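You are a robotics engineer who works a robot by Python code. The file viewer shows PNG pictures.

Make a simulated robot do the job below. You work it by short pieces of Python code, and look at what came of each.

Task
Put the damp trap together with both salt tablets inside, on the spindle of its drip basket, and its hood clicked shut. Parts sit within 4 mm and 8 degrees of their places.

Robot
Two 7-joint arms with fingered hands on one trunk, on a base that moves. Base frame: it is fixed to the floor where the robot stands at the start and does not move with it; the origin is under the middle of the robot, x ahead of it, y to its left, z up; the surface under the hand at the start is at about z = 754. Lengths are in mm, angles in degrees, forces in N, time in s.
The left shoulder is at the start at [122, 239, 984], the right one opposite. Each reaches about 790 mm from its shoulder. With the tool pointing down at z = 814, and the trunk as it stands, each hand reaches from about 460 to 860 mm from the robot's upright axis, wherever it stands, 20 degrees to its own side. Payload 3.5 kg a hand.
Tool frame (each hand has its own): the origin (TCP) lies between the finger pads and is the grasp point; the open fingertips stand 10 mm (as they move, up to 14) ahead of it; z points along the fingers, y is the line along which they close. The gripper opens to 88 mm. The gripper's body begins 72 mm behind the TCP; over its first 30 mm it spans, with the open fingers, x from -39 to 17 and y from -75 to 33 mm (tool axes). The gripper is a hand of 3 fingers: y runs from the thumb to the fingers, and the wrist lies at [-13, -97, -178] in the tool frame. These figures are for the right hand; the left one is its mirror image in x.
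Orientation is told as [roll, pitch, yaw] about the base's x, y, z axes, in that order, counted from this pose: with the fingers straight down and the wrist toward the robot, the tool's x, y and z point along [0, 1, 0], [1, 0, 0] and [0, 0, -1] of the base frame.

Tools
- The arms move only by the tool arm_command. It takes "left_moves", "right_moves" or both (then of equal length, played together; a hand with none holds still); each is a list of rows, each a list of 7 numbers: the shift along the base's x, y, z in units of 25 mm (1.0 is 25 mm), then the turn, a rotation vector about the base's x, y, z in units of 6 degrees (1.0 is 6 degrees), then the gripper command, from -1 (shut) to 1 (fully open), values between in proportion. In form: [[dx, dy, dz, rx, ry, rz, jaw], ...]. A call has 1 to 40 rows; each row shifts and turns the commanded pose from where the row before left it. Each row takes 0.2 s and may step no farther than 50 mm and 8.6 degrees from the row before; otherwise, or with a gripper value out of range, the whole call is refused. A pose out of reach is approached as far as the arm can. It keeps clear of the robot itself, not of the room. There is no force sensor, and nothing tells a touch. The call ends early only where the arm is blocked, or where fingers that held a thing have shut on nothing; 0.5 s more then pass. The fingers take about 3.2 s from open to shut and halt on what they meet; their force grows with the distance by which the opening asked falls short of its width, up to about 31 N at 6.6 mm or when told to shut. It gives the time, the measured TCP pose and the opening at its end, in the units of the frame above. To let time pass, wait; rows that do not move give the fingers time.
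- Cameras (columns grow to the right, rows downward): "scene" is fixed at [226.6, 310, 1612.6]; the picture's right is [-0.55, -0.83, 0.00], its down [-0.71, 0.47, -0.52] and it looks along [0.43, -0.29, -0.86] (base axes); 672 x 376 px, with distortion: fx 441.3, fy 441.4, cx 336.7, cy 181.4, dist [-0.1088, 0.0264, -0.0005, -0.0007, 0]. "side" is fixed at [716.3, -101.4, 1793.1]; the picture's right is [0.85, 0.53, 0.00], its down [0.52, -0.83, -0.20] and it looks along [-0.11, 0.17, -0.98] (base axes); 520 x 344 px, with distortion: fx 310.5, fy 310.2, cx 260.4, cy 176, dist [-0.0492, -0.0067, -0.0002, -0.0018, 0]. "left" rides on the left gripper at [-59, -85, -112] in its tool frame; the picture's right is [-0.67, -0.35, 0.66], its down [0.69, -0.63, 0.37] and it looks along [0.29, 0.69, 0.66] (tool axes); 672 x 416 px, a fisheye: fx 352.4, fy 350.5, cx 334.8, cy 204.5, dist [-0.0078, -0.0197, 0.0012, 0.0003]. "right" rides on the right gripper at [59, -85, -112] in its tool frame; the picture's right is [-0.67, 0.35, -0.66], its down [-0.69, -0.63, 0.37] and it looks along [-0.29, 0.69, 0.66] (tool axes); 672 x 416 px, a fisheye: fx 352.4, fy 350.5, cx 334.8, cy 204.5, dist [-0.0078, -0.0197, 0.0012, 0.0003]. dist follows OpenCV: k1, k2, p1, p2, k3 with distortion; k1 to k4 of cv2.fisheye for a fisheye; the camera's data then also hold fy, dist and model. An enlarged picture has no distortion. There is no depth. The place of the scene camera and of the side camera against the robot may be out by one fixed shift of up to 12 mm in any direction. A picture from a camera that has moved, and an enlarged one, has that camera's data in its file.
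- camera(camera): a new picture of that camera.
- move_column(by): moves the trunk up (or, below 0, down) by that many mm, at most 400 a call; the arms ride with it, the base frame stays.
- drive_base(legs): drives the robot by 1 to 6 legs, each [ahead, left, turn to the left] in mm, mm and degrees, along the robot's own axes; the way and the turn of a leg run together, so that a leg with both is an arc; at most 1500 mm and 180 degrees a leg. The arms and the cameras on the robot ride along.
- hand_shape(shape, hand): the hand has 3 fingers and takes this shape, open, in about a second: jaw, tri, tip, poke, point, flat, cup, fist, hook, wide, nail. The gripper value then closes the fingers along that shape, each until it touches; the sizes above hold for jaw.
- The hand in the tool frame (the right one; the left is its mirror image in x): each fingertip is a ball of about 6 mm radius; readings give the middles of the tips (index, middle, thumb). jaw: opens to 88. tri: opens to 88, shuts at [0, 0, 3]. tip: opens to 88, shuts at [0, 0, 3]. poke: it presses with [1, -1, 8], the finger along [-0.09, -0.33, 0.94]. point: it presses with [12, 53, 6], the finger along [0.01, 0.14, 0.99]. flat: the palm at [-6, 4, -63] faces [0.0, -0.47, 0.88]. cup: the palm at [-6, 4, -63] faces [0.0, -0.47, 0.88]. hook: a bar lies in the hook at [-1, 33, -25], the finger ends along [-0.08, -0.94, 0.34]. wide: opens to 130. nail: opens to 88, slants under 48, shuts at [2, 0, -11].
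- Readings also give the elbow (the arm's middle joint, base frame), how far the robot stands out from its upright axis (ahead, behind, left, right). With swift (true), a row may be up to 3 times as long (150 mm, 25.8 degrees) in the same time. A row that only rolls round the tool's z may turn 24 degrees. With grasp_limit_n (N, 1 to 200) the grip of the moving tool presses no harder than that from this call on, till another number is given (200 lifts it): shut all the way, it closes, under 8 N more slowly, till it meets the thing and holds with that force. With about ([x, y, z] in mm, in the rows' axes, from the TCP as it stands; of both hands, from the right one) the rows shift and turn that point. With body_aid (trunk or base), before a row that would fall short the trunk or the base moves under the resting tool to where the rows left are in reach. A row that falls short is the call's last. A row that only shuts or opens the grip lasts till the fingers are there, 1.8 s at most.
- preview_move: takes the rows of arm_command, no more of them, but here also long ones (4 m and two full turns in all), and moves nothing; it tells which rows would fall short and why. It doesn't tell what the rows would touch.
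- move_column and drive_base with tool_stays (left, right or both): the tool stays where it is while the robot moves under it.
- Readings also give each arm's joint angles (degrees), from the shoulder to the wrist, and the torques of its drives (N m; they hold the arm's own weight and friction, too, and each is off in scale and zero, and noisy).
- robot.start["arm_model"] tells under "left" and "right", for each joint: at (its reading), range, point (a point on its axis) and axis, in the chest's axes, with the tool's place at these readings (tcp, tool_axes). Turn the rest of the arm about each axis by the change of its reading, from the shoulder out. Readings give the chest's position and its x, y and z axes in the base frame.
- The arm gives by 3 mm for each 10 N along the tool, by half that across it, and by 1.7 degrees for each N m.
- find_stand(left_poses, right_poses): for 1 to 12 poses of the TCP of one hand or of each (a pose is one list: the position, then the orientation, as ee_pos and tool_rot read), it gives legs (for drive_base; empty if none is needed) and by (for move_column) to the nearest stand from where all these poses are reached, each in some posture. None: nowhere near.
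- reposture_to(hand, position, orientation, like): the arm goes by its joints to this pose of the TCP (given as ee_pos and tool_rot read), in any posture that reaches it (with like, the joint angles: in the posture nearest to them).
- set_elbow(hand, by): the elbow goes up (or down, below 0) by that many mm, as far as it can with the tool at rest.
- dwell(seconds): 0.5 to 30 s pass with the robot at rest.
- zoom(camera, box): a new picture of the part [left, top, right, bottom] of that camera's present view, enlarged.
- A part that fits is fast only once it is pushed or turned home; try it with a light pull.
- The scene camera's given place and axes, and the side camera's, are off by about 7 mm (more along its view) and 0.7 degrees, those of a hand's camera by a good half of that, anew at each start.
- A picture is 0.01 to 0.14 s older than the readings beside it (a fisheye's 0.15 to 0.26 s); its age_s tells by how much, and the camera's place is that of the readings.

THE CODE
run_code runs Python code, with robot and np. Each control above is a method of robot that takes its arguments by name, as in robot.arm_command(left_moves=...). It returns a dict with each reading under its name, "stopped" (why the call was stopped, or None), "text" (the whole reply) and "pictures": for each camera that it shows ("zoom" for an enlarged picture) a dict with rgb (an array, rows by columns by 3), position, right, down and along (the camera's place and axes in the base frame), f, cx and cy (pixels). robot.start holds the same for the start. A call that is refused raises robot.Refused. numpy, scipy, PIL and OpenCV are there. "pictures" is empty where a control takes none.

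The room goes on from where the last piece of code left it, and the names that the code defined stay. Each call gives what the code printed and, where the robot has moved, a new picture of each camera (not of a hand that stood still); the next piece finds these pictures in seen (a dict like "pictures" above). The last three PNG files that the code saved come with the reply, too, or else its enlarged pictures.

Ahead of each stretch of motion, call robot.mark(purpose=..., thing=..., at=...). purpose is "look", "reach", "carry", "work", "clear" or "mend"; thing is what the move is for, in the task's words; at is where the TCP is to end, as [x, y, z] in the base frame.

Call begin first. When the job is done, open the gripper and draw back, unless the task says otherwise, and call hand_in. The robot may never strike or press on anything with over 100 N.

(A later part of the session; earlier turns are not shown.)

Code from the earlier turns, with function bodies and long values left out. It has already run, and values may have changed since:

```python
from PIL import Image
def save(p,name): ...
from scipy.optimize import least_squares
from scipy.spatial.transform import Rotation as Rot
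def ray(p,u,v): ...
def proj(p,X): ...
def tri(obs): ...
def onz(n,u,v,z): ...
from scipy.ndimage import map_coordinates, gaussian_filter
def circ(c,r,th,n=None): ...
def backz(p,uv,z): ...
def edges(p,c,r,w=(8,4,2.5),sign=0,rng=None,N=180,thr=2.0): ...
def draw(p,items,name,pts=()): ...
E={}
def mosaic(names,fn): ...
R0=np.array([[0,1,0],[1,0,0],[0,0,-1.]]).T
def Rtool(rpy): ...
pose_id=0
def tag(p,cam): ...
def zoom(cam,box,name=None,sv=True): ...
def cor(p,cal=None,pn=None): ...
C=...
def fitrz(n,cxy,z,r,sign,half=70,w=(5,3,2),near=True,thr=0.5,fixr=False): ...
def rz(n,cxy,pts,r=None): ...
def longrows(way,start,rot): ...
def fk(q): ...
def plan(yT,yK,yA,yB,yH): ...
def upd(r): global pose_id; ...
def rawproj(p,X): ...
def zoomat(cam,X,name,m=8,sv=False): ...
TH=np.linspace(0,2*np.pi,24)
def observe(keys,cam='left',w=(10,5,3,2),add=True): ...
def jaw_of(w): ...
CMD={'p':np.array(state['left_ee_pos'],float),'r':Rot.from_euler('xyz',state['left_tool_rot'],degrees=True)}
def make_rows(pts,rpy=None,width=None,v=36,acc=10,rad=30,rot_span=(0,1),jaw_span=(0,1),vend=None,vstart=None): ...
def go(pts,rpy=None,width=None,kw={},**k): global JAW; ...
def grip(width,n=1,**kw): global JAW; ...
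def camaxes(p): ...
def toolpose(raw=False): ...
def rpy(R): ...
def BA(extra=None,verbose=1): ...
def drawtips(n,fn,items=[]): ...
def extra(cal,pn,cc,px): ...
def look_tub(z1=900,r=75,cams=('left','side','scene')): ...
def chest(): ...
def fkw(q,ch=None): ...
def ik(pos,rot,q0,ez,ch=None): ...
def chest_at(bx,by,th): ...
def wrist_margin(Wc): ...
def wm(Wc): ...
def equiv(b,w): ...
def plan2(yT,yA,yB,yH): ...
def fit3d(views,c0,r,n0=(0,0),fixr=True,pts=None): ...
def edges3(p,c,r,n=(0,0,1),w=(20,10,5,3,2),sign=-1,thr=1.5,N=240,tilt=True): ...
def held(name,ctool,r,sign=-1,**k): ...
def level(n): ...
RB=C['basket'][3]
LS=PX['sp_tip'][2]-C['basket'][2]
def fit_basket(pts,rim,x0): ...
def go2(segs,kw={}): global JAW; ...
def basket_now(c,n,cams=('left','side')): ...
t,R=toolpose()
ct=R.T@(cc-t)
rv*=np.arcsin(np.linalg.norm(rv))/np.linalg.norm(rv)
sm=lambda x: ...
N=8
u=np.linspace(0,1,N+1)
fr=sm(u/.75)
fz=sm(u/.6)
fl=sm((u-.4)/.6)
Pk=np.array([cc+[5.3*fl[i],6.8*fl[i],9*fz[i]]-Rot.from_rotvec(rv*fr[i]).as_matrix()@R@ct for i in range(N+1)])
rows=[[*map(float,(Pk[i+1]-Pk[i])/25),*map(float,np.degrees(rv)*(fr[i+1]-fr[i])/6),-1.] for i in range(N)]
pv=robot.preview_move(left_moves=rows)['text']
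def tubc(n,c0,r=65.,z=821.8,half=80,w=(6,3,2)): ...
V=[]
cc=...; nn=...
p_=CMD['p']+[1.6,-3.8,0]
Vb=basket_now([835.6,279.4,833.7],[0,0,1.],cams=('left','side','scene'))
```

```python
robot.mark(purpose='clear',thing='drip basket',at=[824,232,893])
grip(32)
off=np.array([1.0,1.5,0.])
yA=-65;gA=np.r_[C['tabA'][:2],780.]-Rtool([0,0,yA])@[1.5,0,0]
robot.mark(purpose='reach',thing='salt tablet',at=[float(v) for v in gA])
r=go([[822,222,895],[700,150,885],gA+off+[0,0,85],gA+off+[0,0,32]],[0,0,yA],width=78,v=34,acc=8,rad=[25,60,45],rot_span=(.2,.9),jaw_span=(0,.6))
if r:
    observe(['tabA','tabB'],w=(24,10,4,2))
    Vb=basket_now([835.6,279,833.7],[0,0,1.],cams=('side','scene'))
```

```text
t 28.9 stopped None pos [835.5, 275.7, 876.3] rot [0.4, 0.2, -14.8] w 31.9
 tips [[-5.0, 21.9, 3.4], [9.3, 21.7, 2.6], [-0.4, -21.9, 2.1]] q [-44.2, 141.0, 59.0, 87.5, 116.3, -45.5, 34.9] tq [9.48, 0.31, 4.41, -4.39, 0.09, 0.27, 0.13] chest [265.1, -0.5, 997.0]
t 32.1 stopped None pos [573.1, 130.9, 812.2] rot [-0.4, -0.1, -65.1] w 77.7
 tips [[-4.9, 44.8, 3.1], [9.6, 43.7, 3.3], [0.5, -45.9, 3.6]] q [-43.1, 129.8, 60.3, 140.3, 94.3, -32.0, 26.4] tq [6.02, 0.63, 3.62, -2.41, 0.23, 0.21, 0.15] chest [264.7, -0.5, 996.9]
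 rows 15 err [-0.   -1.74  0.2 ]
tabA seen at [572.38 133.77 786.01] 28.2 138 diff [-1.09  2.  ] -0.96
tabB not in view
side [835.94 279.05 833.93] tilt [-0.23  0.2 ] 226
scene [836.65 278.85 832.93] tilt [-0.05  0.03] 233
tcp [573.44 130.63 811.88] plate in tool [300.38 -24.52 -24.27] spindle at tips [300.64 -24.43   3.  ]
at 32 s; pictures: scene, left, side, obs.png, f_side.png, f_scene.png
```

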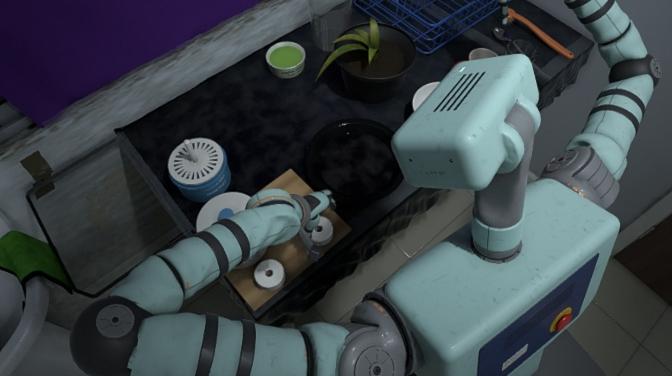

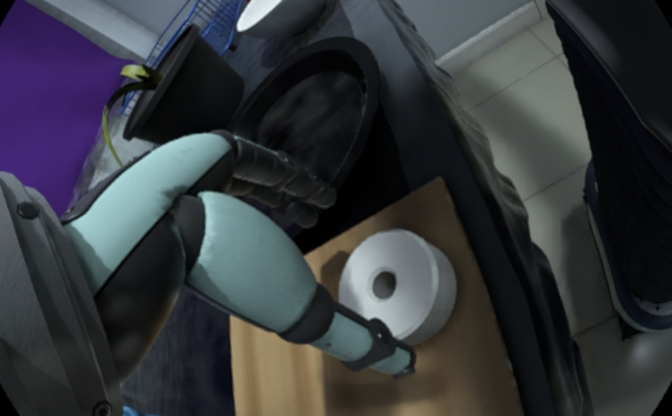

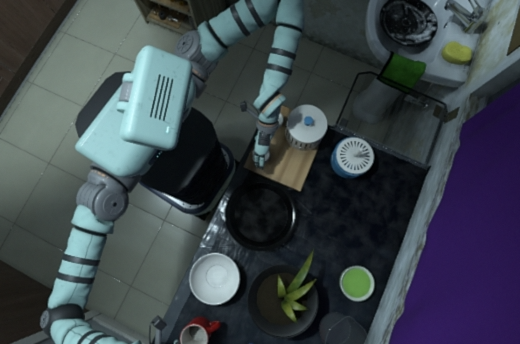

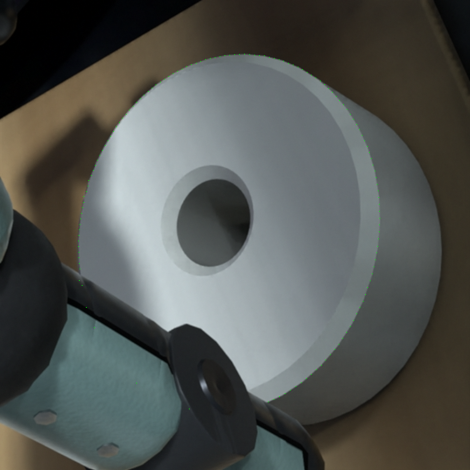

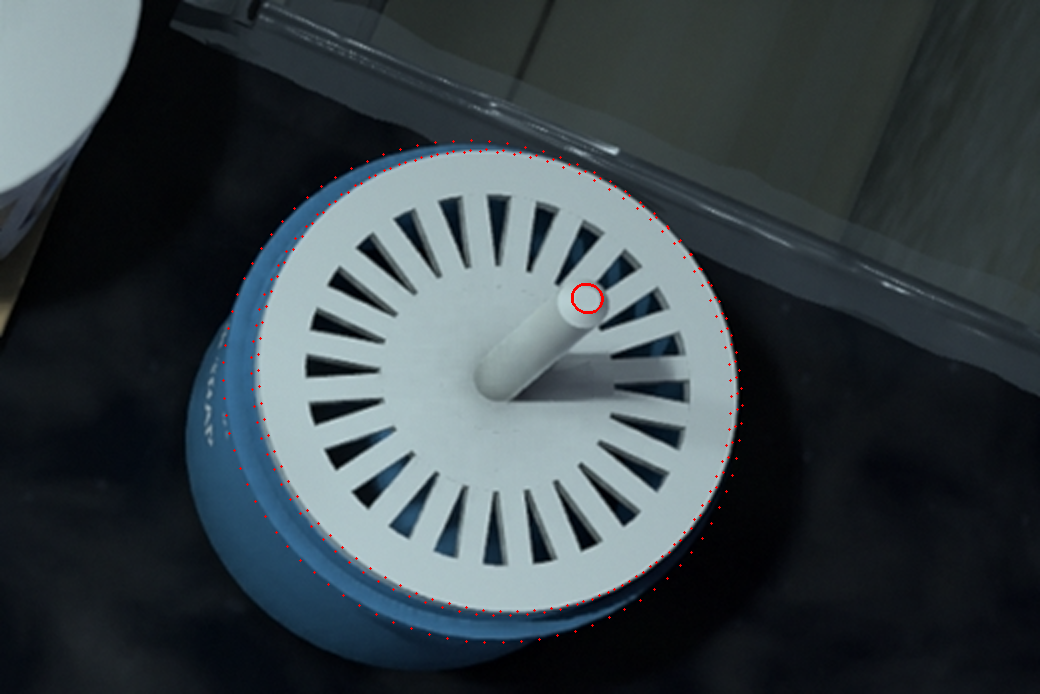

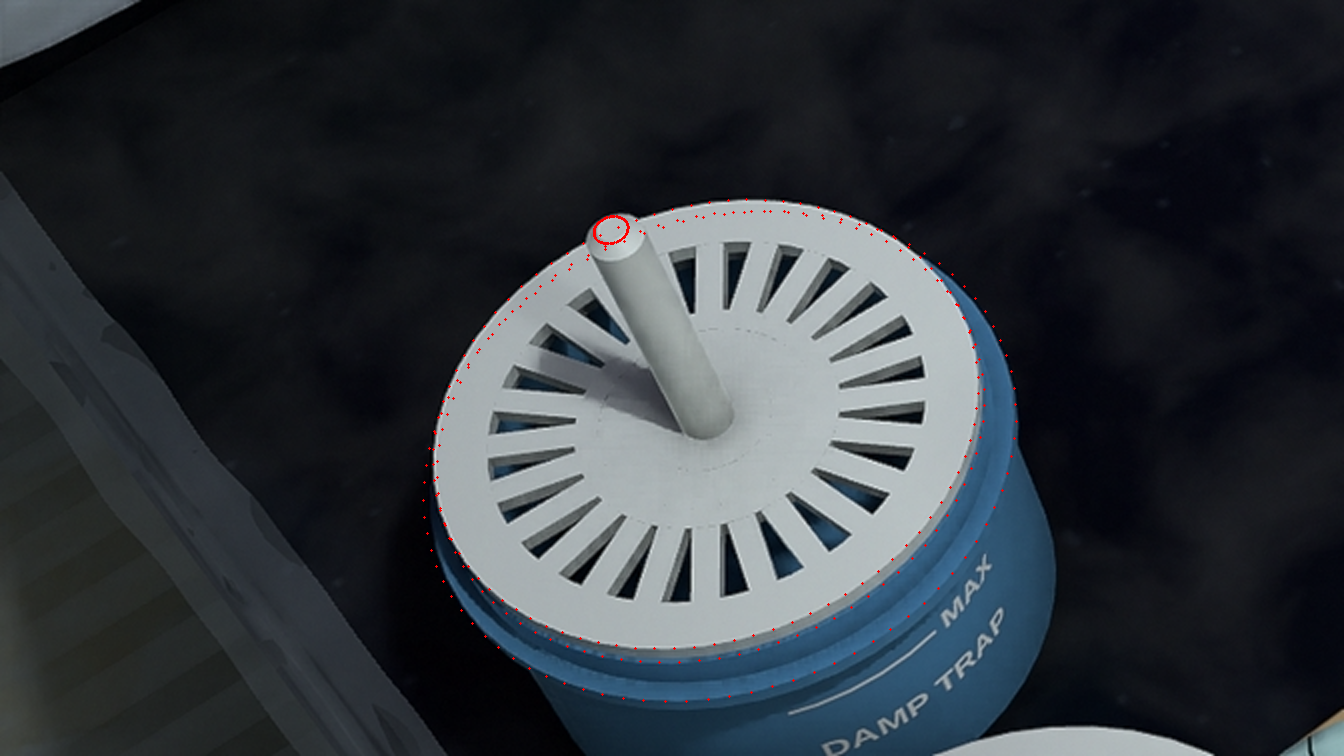

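```python
E.pop(('tabA',f'left{pose_id}_tabA'),None)
SP=np.array([836.1,279.0,903.5]);RT=C['tabA'][3]
def tab_now(c0,n0=(0,0,1),tilt=False,w=(14,8,4,2,2)):
    t,R=toolpose();nm=f'tab{pose_id}';zoomat('left',np.vstack([circ(c0,RT*1.3,TH),circ(np.array(c0)-[0,0,25],RT*1.2,TH)]),nm);p=cor(nm)
    c,n,e=edges3(p,c0,RT,n0,w=w,sign=-1,tilt=tilt,thr=1.0);n=n/np.linalg.norm(n)
    c2,_,e2=edges3(p,c,7.1,n,w=(6,3,2),sign=1,tilt=False,thr=1.0)
    print('tablet',c,'in tool',R.T@(c-t),'tilt',np.degrees(n[:2]),len(e),'| bore',R.T@(c2-t),len(e2))
    draw(p,[(c,RT,n),(c,7.1,n),(c+2*n,9,n),(c+2*n,RT-2,n),(c-22.3*n,RT,n)],'tab.png',[e,e2]);return c,n,R.T@(c-t)
ta=tab_now([574.8,131.7,781.5])
```

```text
tablet [575.15 132.18 781.5 ] in tool [ 2.42 -0.73 30.36] tilt [0. 0.] 184 | bore [ 1.83 -1.75 28.63] 240
at 32 s; pictures: tab.png
```

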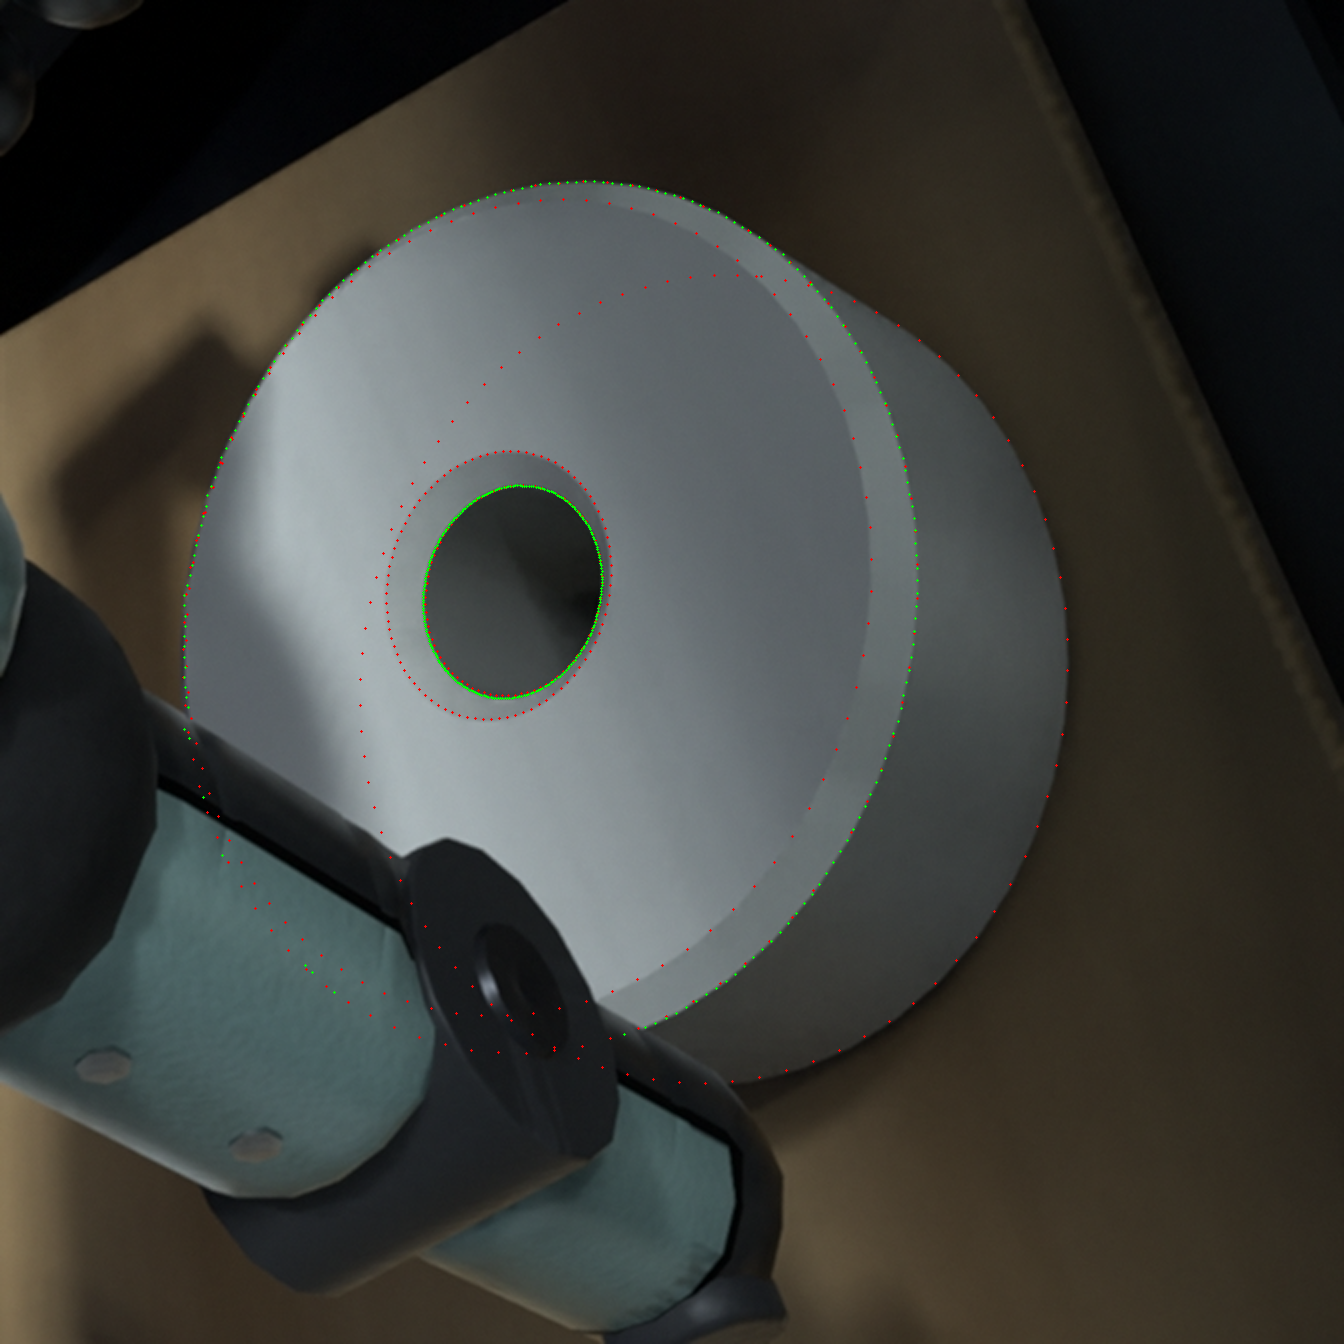

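```python
t,R=toolpose();d=R@(ta[2]-[1.5,0,-5.8]);print(d)
go([CMD['p']+d],width=72,v=18,acc=7)
grip(0,grasp_limit_n=12)
t,R=toolpose();ta=tab_now(t+R@[1.5,0,-5.8],tilt=True)
```

```text
[  0.31   0.89 -36.17]
t 33.6 stopped None pos [573.5, 132.7, 775.7] rot [-0.4, -0.1, -65.2] w 74.4
 tips [[-4.5, 42.8, 3.9], [9.1, 42.6, 3.7], [0.2, -42.9, 2.8]] q [-49.5, 133.0, 57.8, 139.6, 77.4, -27.3, 35.1] tq [6.29, -0.19, 3.53, -1.68, 0.17, 0.23, 0.13] chest [264.7, -0.6, 996.9]
 rows 5 err [ 0.09 -0.83 -0.13]
t 35.3 stopped None pos [573.5, 132.9, 775.6] rot [-0.4, -0.1, -65.1] w 52.7
 tips [[-4.8, 30.6, 2.7], [9.2, 30.1, 3.4], [0.7, -34.2, 3.4]] q [-49.5, 133.0, 57.8, 139.6, 77.4, -27.3, 35.1] tq [6.27, 0.48, 3.52, -2.2, 0.2, 0.26, 0.1] chest [264.7, -0.5, 996.9]
tablet [573.97 133.89 783.45] in tool [ 1.2  -0.74 -8.92] tilt [2.56 2.75] 81 | bore [  0.95  -1.19 -10.76] 176
at 35 s; pictures: scene, left, side, tab.png
```

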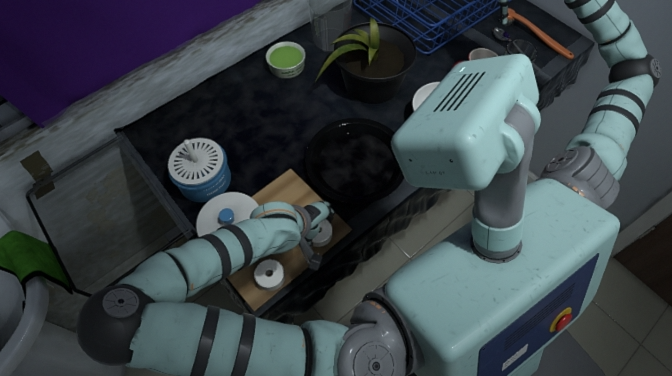

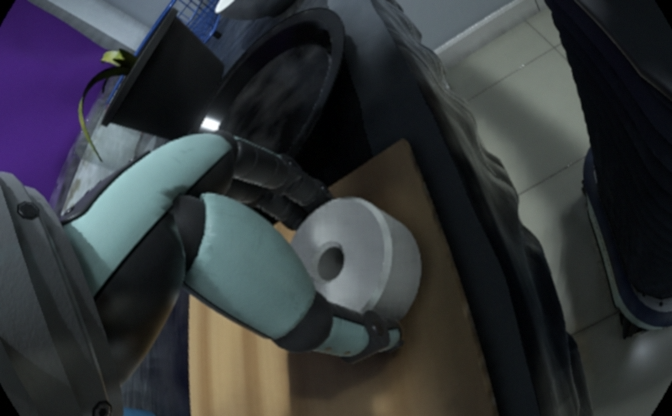

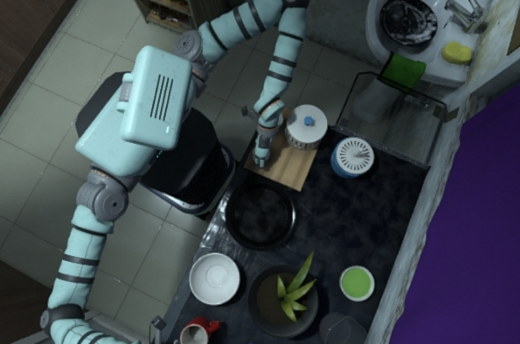

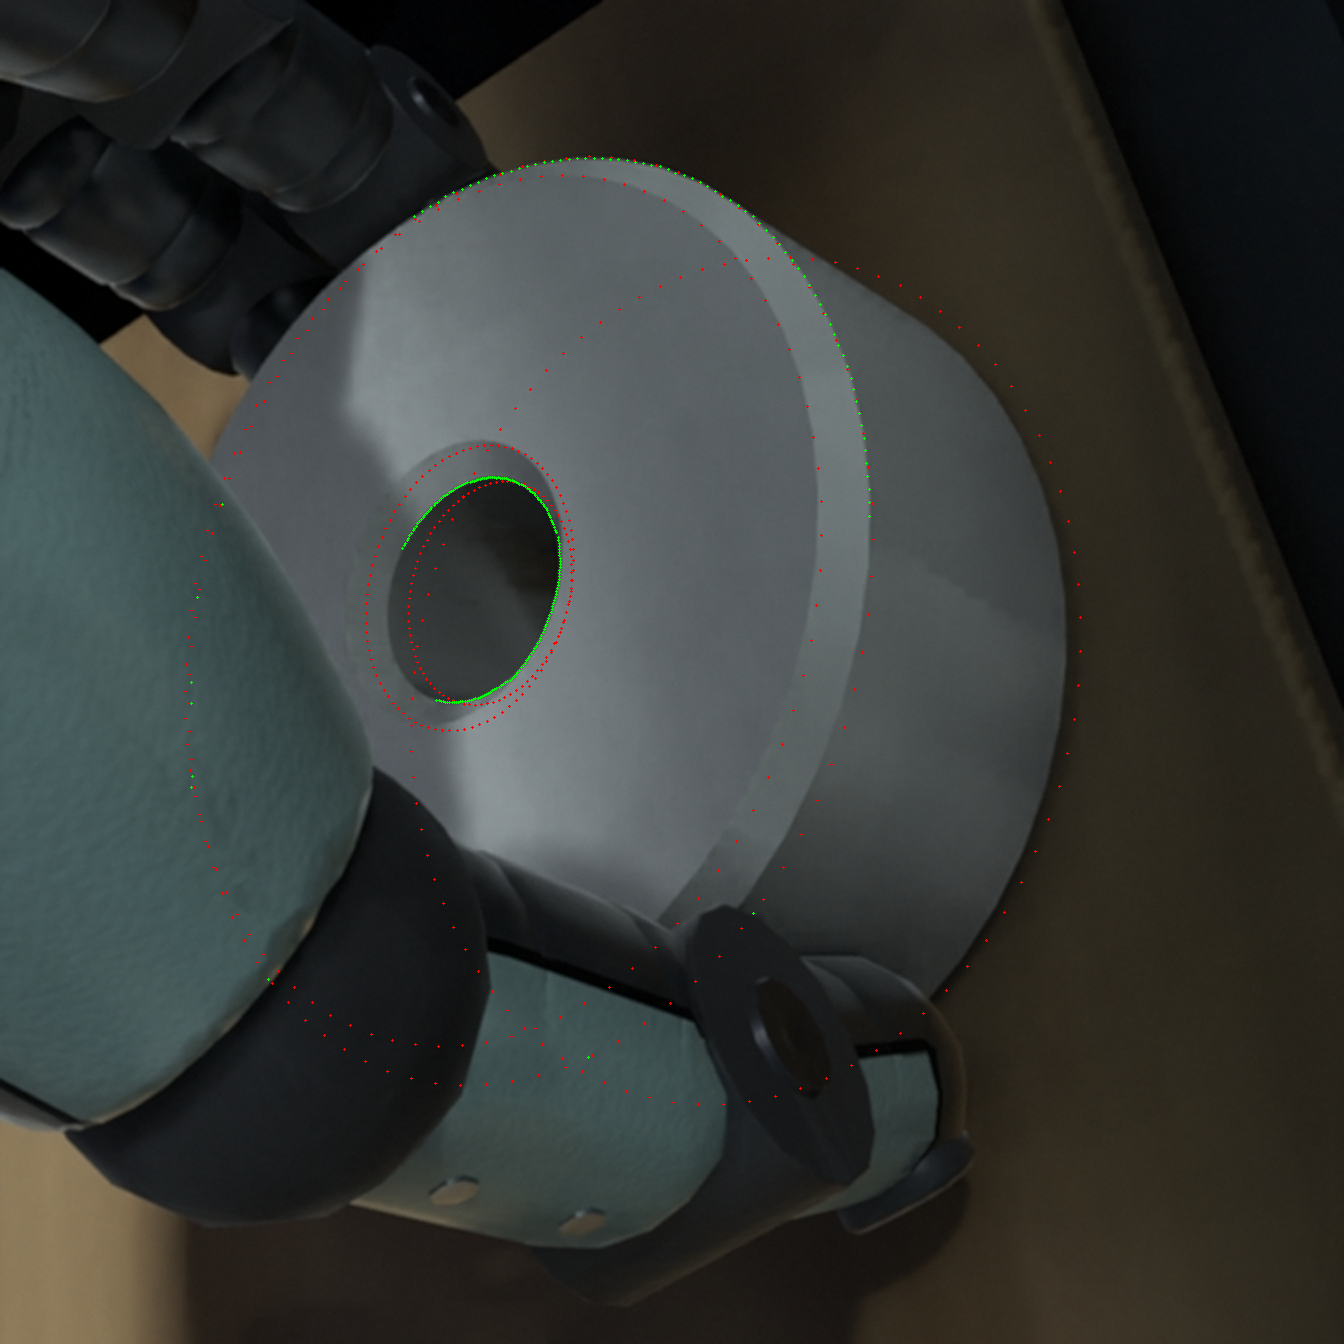

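```python
def fitmodel(ps,c,n,model,w=(10,6,4,3,2,2),thr=0.5,free_tilt_from=2,N=120):
    """model: list of (height, radius, sign, half arc toward the camera)"""
    c=np.array(c,float);n=np.array(n,float)/n[2];G=[gaussian_filter(np.asarray(p['rgb'],float),(1,1,0)) for p in ps]
    for it,ww in enumerate(w):
        D=[];nu=n/np.linalg.norm(n)
        for j,(p,g) in enumerate(zip(ps,G)):
            H,W=g.shape[:2];a=np.arctan2(p['position'][1]-c[1],p['position'][0]-c[0])
            for h,r,sign,half in model:
                th=a+np.radians(np.linspace(-half,half,int(N*half/180*(1 if r>15 else .5)),endpoint=False));cc=c+h*nu
                uv=proj(p,circ(cc,r,th,n));tt=proj(p,circ(cc,r,th+0.01,n))-uv;tt/=np.linalg.norm(tt,axis=1)[:,None]
                nn=np.stack([tt[:,1],-tt[:,0]],1);nn*=np.sign(((uv-proj(p,cc))*nn).sum(1))[:,None]
                s=np.arange(-ww,ww+.01,0.25);pts=uv[:,None,:]+s[None,:,None]*nn[:,None,:]
                gr=np.stack([np.gradient(map_coordinates(g[...,k],[pts[...,1],pts[...,0]],order=3,mode='nearest',prefilter=False),0.25,axis=1) for k in range(3)],-1)
                sc=np.linalg.norm(gr,axis=-1)/1.7 if sign==0 else gr.mean(-1)*sign
                i=sc.argmax(1);e=pts[np.arange(len(th)),i];e=e[(sc.max(1)>thr)&(i>0)&(i<len(s)-1)&(e[:,0]>2)&(e[:,0]<W-3)&(e[:,1]>2)&(e[:,1]<H-3)]
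                D.append((j,h,r,e,p['along']+np.outer((e[:,0]-p['cx'])/p['f'],p['right'])+np.outer((e[:,1]-p['cy'])/p['f'],p['down'])))
        def res(q):
            m=np.array([q[3],q[4],1.]);m/=np.linalg.norm(m);out=[]
            for j,h,r,e,d in D:
                o=ps[j]['position'];cc=q[:3]+h*m;out.append(np.linalg.norm(o+d*(((cc-o)@m)/(d@m))[:,None]-cc,axis=1)-r)
            return np.concatenate(out)
        fs=.4 if it<2 else .15
        if it>=free_tilt_from: f=least_squares(res,[*c,*n[:2]],loss='cauchy',f_scale=fs,x_scale=[1,1,1,.02,.02]);n=np.r_[f.x[3:],1]
        else: f=least_squares(lambda q:res(np.r_[q,n[:2]]),c,loss='cauchy',f_scale=fs)
        c=f.x[:3]
    return c,n/np.linalg.norm(n),int((abs(f.fun)<.2).sum()),len(f.fun)
TABM=[(0,RT,-1,180),(2,RT-2,0,100),(0,7.15,1,180),(2,9.05,0,180),(-22.3,RT,0,70)]
def tab_now(ctool,ntool=(0,0,-1),tilt=True):
    t,R=toolpose();c0=t+R@np.array(ctool,float);n0=R@np.array(ntool,float)
    nm=f'tab{pose_id}';zoomat('left',np.vstack([circ(c0,RT*1.3,TH),circ(np.array(c0)-[0,0,25],RT*1.2,TH)]),nm);p=cor(nm);best=None
    for dx,dy in ((0,0),(2,0),(-2,0),(0,2),(0,-2)):
        o=fitmodel([p],c0+dx*p['right']+dy*p['down'],n0,TABM,free_tilt_from=2 if tilt else 99)
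        if best is None or o[2]>best[2]: best=o
    c,n=best[:2];print('tablet',c,'in tool',R.T@(c-t),'tilt',np.degrees(n[:2]),best[2:])
    im=draw(p,[(c+h*n,r,n) for h,r,_,_ in TABM],'tab.png');Image.fromarray(im).resize((900,900)).save('tab.png');return c,n,R.T@(c-t),R.T@n
ta=tab_now([1.5,-1,-7])
```

```text
tablet [573.93 134.1  785.2 ] in tool [  1.24  -0.94 -10.67] tilt [-0.09  0.13] (244, 257)
at 35 s; pictures: tab.png
```

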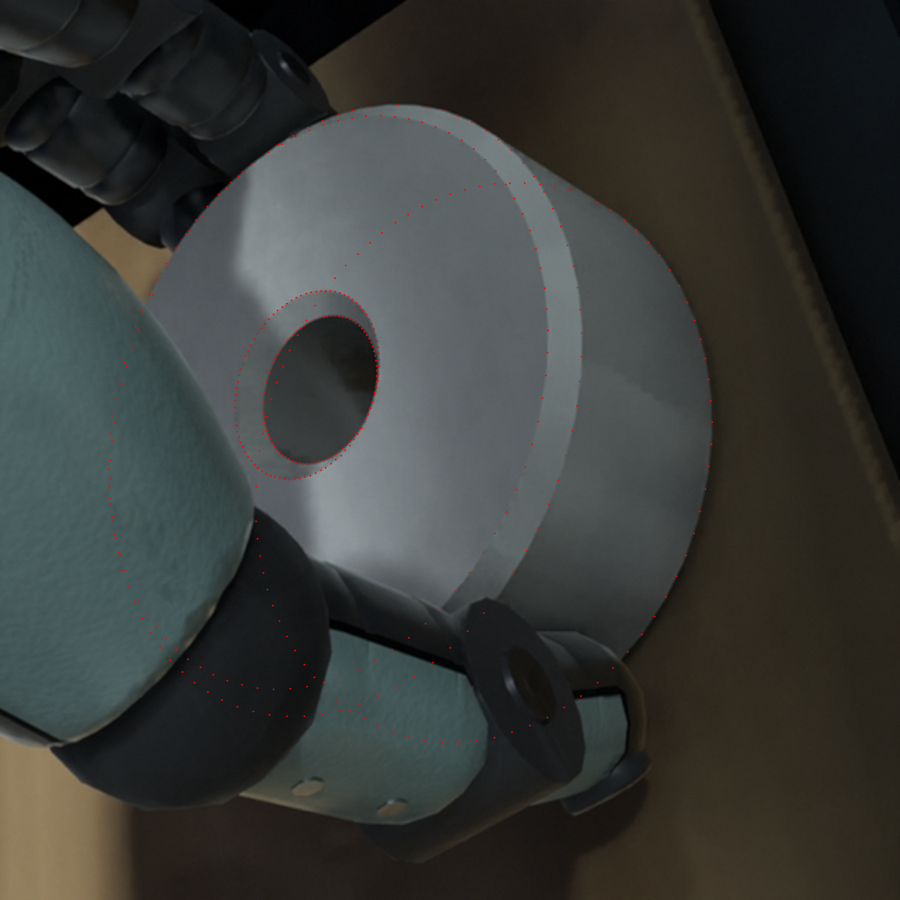

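```python
yT=-18
def hover_for(ta,gap=12):
    Rg=Rot.from_euler('z',yT,degrees=True);Rg=level(Rg.as_matrix()@R0@ta[3])*Rg;Rn=Rg.as_matrix()@R0
    return SP+[0,0,gap+22.3]-Rn@ta[2],Rg
h,Rg=hover_for(ta);print(h,Rg.as_euler('xyz',degrees=True));off=np.array([.3,1.3,1.])
robot.mark(purpose='carry',thing='salt tablet',at=[float(h[0]),float(h[1]),849.])
r=go([CMD['p']+[2,0,80],[720,160,925],h+off+[-30,-30,6],h+off],Rg,v=30,acc=6,rad=[50,70,25],rot_span=(.15,.9),vend=4)
def settle():
    upd(robot.dwell(seconds=0.5))
BASM=[(0,RB,-1,180),(-11.9,64.85,-1,80)]
def spindle_now(cams=('left','side')):
    X=np.vstack([circ([*SP[:2],z],70,TH) for z in (815,840)]+[circ([*SP[:2],940],35,TH)]);out=[]
    for cam in cams:
        nm=f's{pose_id}_{cam}';zoomat(cam,X,nm,m=2);p=cor(nm)
        c,n,k,m=fitmodel([p],SP-[0,0,LS],[0,0,1],BASM,w=(14,8,4,3,2),free_tilt_from=99);out.append(c)
        print(cam,'plate',c,k,m)
        im=draw(p,[(c+h*n,r,n) for h,r,_,_ in BASM]+[(c,6.5),(c+[0,0,LS],3.5)]+[(ta[0],RT,ta[1]),(ta[0]-22.3*ta[1],RT,ta[1])],f'f_{cam}.png')
        if cam=='left':Image.fromarray(im).resize((900,900)).save(f'f_{cam}.png')
    return out
if r:
    settle();ta=tab_now(ta[2],ta[3]);sp=spindle_now()
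```

```text
[836.59 277.46 927.13] [ -0.4    0.01 -18.  ]
t 39.6 stopped None pos [836.5, 277.1, 927.6] rot [-0.8, 0.3, -17.8] w 52.8
 tips [[-4.6, 29.8, 3.6], [10.8, 30.2, 2.5], [0.7, -34.2, 3.4]] q [-41.3, 140.4, 62.0, 82.5, 127.9, -53.3, 26.1] tq [10.2, 0.79, 4.5, -4.36, 0.1, 0.46, 0.17] chest [264.4, -1.4, 997.5]
 rows 20 err [-0.39 -1.66 -0.53]
t 40.1 stopped None pos [836.4, 277.1, 927.7] rot [-0.8, 0.2, -17.8] w 52.8
 tips [[-4.6, 29.8, 3.6], [10.8, 30.2, 2.5], [0.7, -34.2, 3.4]] q [-41.2, 140.3, 61.9, 82.6, 127.8, -53.2, 26.1] tq [9.88, 0.48, 4.66, -4.68, 0.18, 0.35, 0.13] chest [264.3, -1.4, 997.5]
tablet [838.06 280.   937.1 ] in tool [  1.47  -0.95 -10.73] tilt [0.1  0.12] (238, 246)
left plate [836.62 279.87 832.6 ] 86 127
side plate [835.99 278.87 833.97] 91 142
at 40 s; pictures: scene, left, side, tab.png, f_left.png, f_side.png
```

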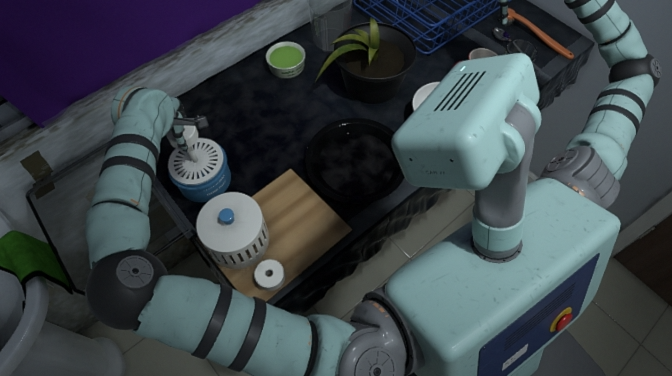

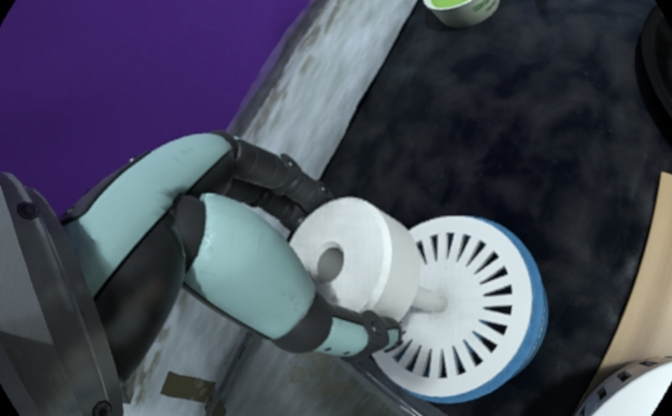

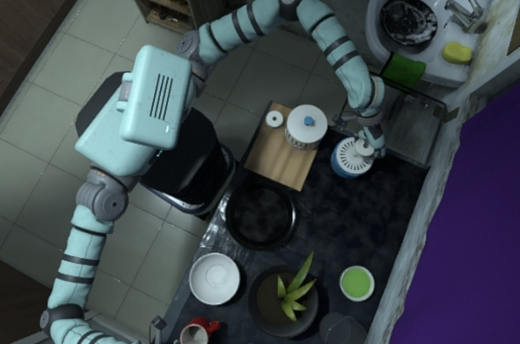

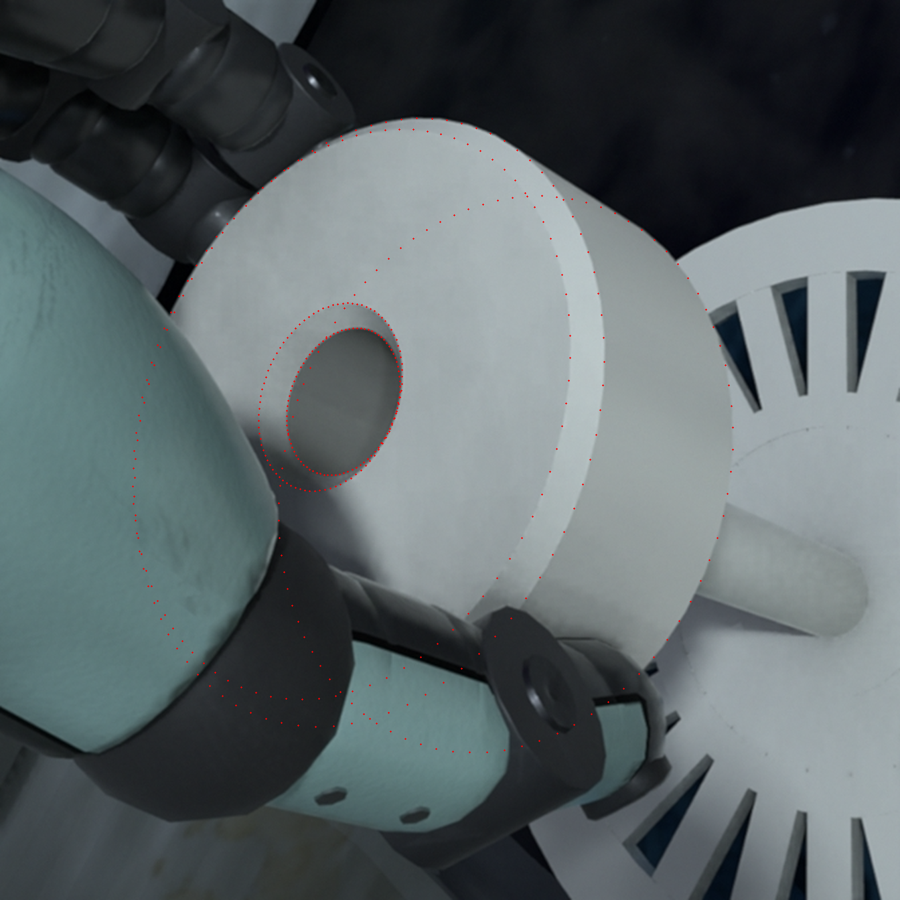

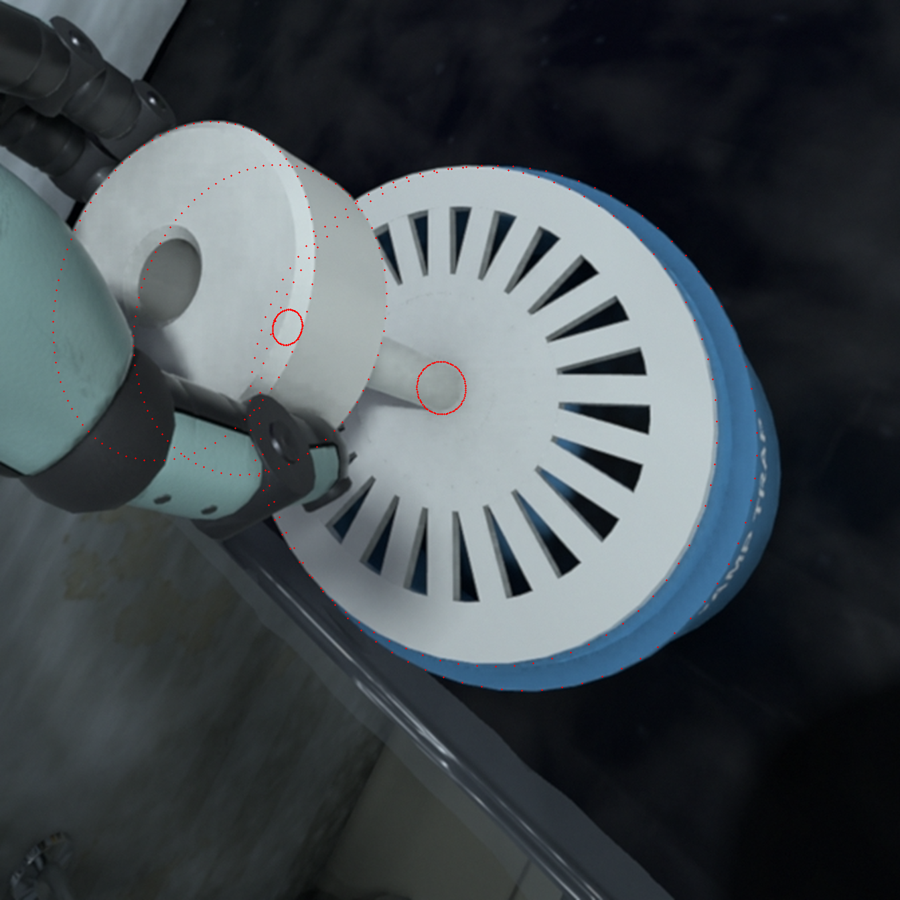

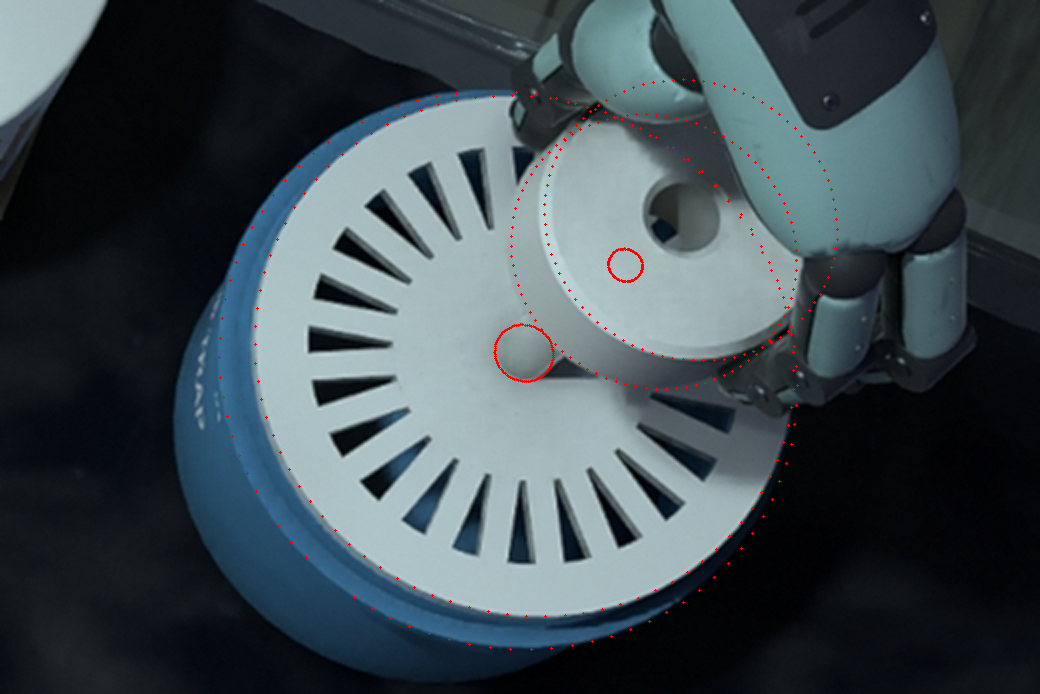

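```python
d=sp[0]-(ta[0]-22.3*ta[1]);print(d)
p_=CMD['p']+[d[0],d[1],0]
r=go([p_+[0,0,-4],p_+[0,0,d[2]+3.5]],v=9,acc=3,vstart=1.2,rad=2)
ta=tab_now(ta[2],ta[3]);sp=spindle_now()
```

```text
[ -1.4   -0.09 -82.2 ]
t 43.4 stopped None pos [836.3, 278.2, 848.1] rot [-0.8, 0.2, -17.8] w 52.4
 tips [[-5.2, 30.1, 2.5], [9.8, 29.7, 4.5], [0.7, -34.2, 3.4]] q [-47.8, 141.7, 57.5, 86.4, 119.0, -39.1, 26.3] tq [9.83, -0.54, 4.51, -4.56, 0.14, 0.43, 0.11] chest [264.3, -1.4, 997.5]
 rows 14 err [ 0.81 -0.47 -1.33]
tablet [836.39 280.23 859.29] in tool [  1.92  -1.11 -10.7 ] tilt [0.72 1.6 ] (214, 227)
left plate [835.06 279.21 833.63] 65 123
side plate [834.25 276.2  843.94] 63 124
at 43 s; pictures: scene, left, side, tab.png, f_left.png, f_side.png
```

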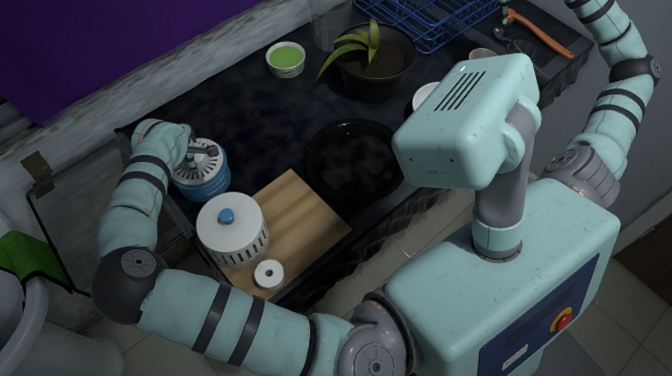

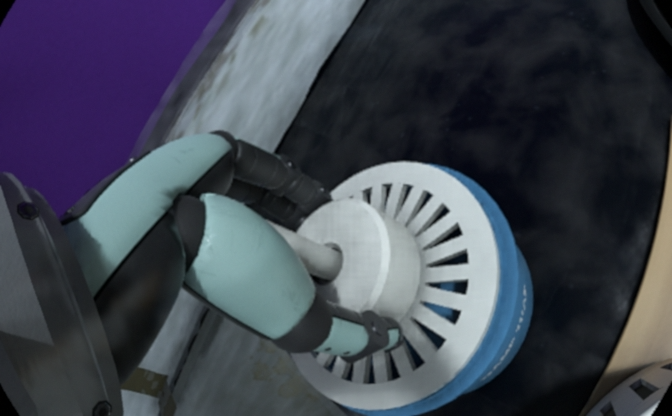

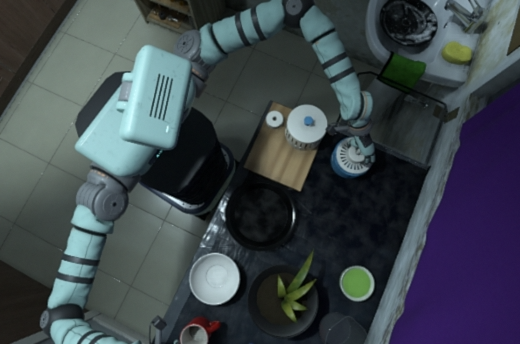

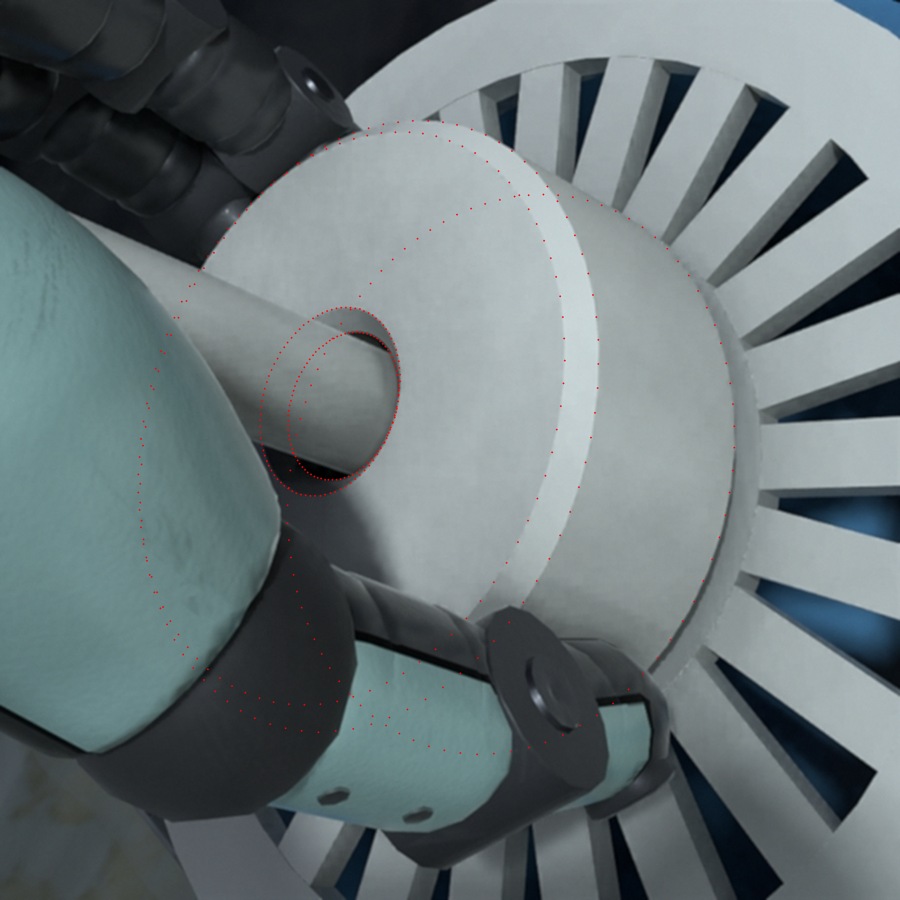

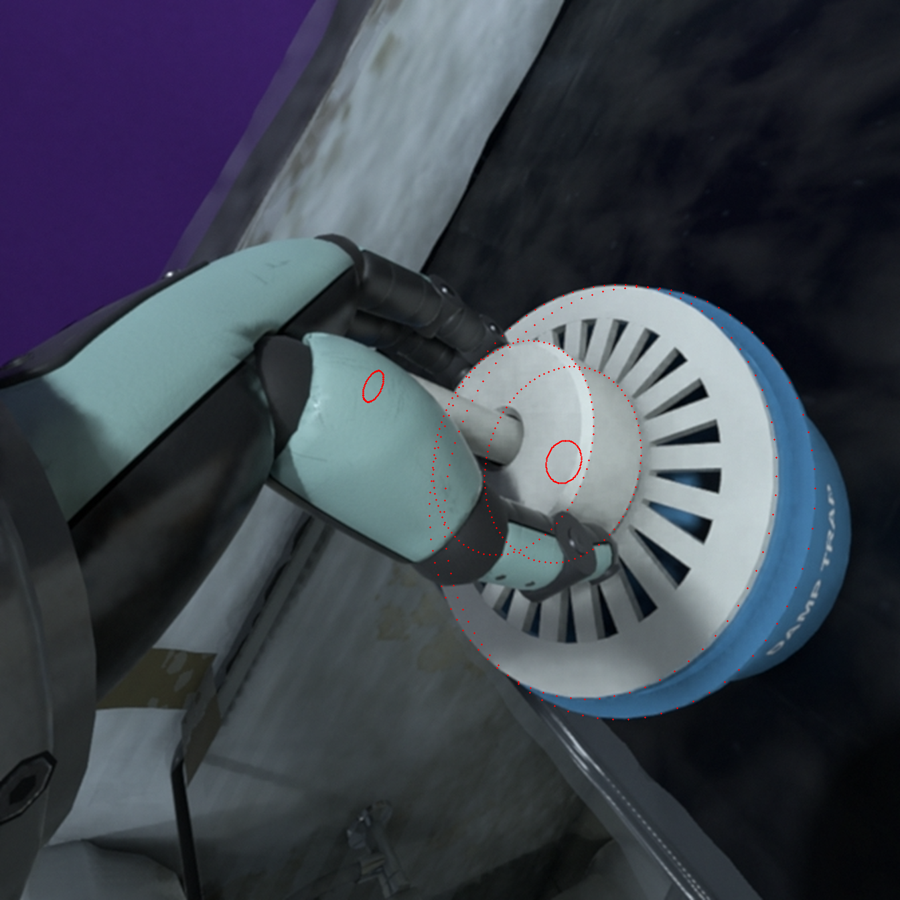

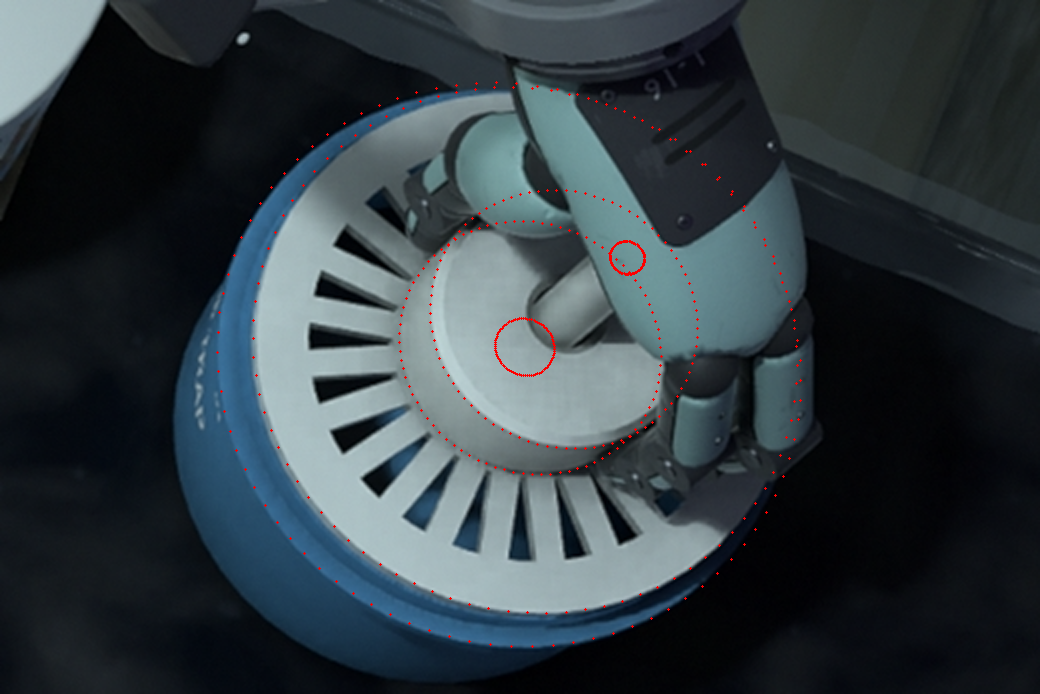

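```python
robot.mark(purpose='clear',thing='salt tablet',at=[836,278,925])
grip(74)
yB=-76;gB=np.r_[C['tabB'][:2],778.]-Rtool([0,0,yB])@[1.5,0,0];off=np.array([.5,1.8,0])
robot.mark(purpose='reach',thing='second salt tablet',at=[float(v) for v in gB])
r=go([[CMD['p'][0],CMD['p'][1],948],np.r_[gB[:2],930]+off,gB+off+[0,0,32]],[0,0,yB],width=78,v=34,acc=8,vend=4,rad=[36,45],rot_span=(.2,.8))
if r:
    settle();t,R=toolpose();ta=tab_now(R.T@(C['tabB'][:3]-t),R.T@[0,0,1],tilt=False)
    for cam in ('side','scene'): zoomat(cam,np.vstack([circ([*SP[:2],z],70,TH) for z in (800,880)]),f'c_{cam}',sv=True,m=2)
```

```text
t 44.6 stopped None pos [836.3, 277.7, 848.5] rot [-0.8, 0.2, -17.8] w 76.1
 tips [[-4.5, 41.8, 5.0], [8.2, 42.9, 3.6], [0.6, -44.2, 2.8]] q [-47.8, 141.8, 57.5, 86.4, 119.1, -39.1, 26.4] tq [9.64, -0.19, 4.21, -4.33, 0.17, 0.27, 0.12] chest [264.2, -1.4, 997.5]
t 49.3 stopped None pos [544.4, 264.9, 809.1] rot [-0.2, -0.1, -75.7] w 78.7
 tips [[-4.4, 44.8, 3.9], [9.8, 43.5, 4.5], [0.1, -45.4, 2.9]] q [-32.4, 96.4, 47.0, 137.0, 133.6, -58.4, -27.2] tq [1.9, 4.68, 3.84, -2.13, 0.47, 0.2, 0.07] chest [263.6, 0.3, 995.4]
 rows 21 err [ 0.01 -0.68 -0.9 ]
t 49.8 stopped None pos [544.1, 264.6, 808.6] rot [-0.2, -0.1, -75.7] w 78.7
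 tips [[-4.4, 44.8, 3.9], [9.8, 43.5, 4.5], [0.1, -45.4, 2.9]] q [-32.4, 96.4, 46.9, 137.1, 133.4, -58.2, -27.1] tq [2.04, 5.35, 4.01, -1.87, 0.43, 0.24, 0.12] chest [263.5, 0.3, 995.4]
tablet [546.51 264.41 786.22] in tool [ 2.75  2.26 23.61] tilt [-0. -0.] (276, 279)
at 50 s; pictures: scene, left, side, tab.png, c_side.png, c_scene.png
```

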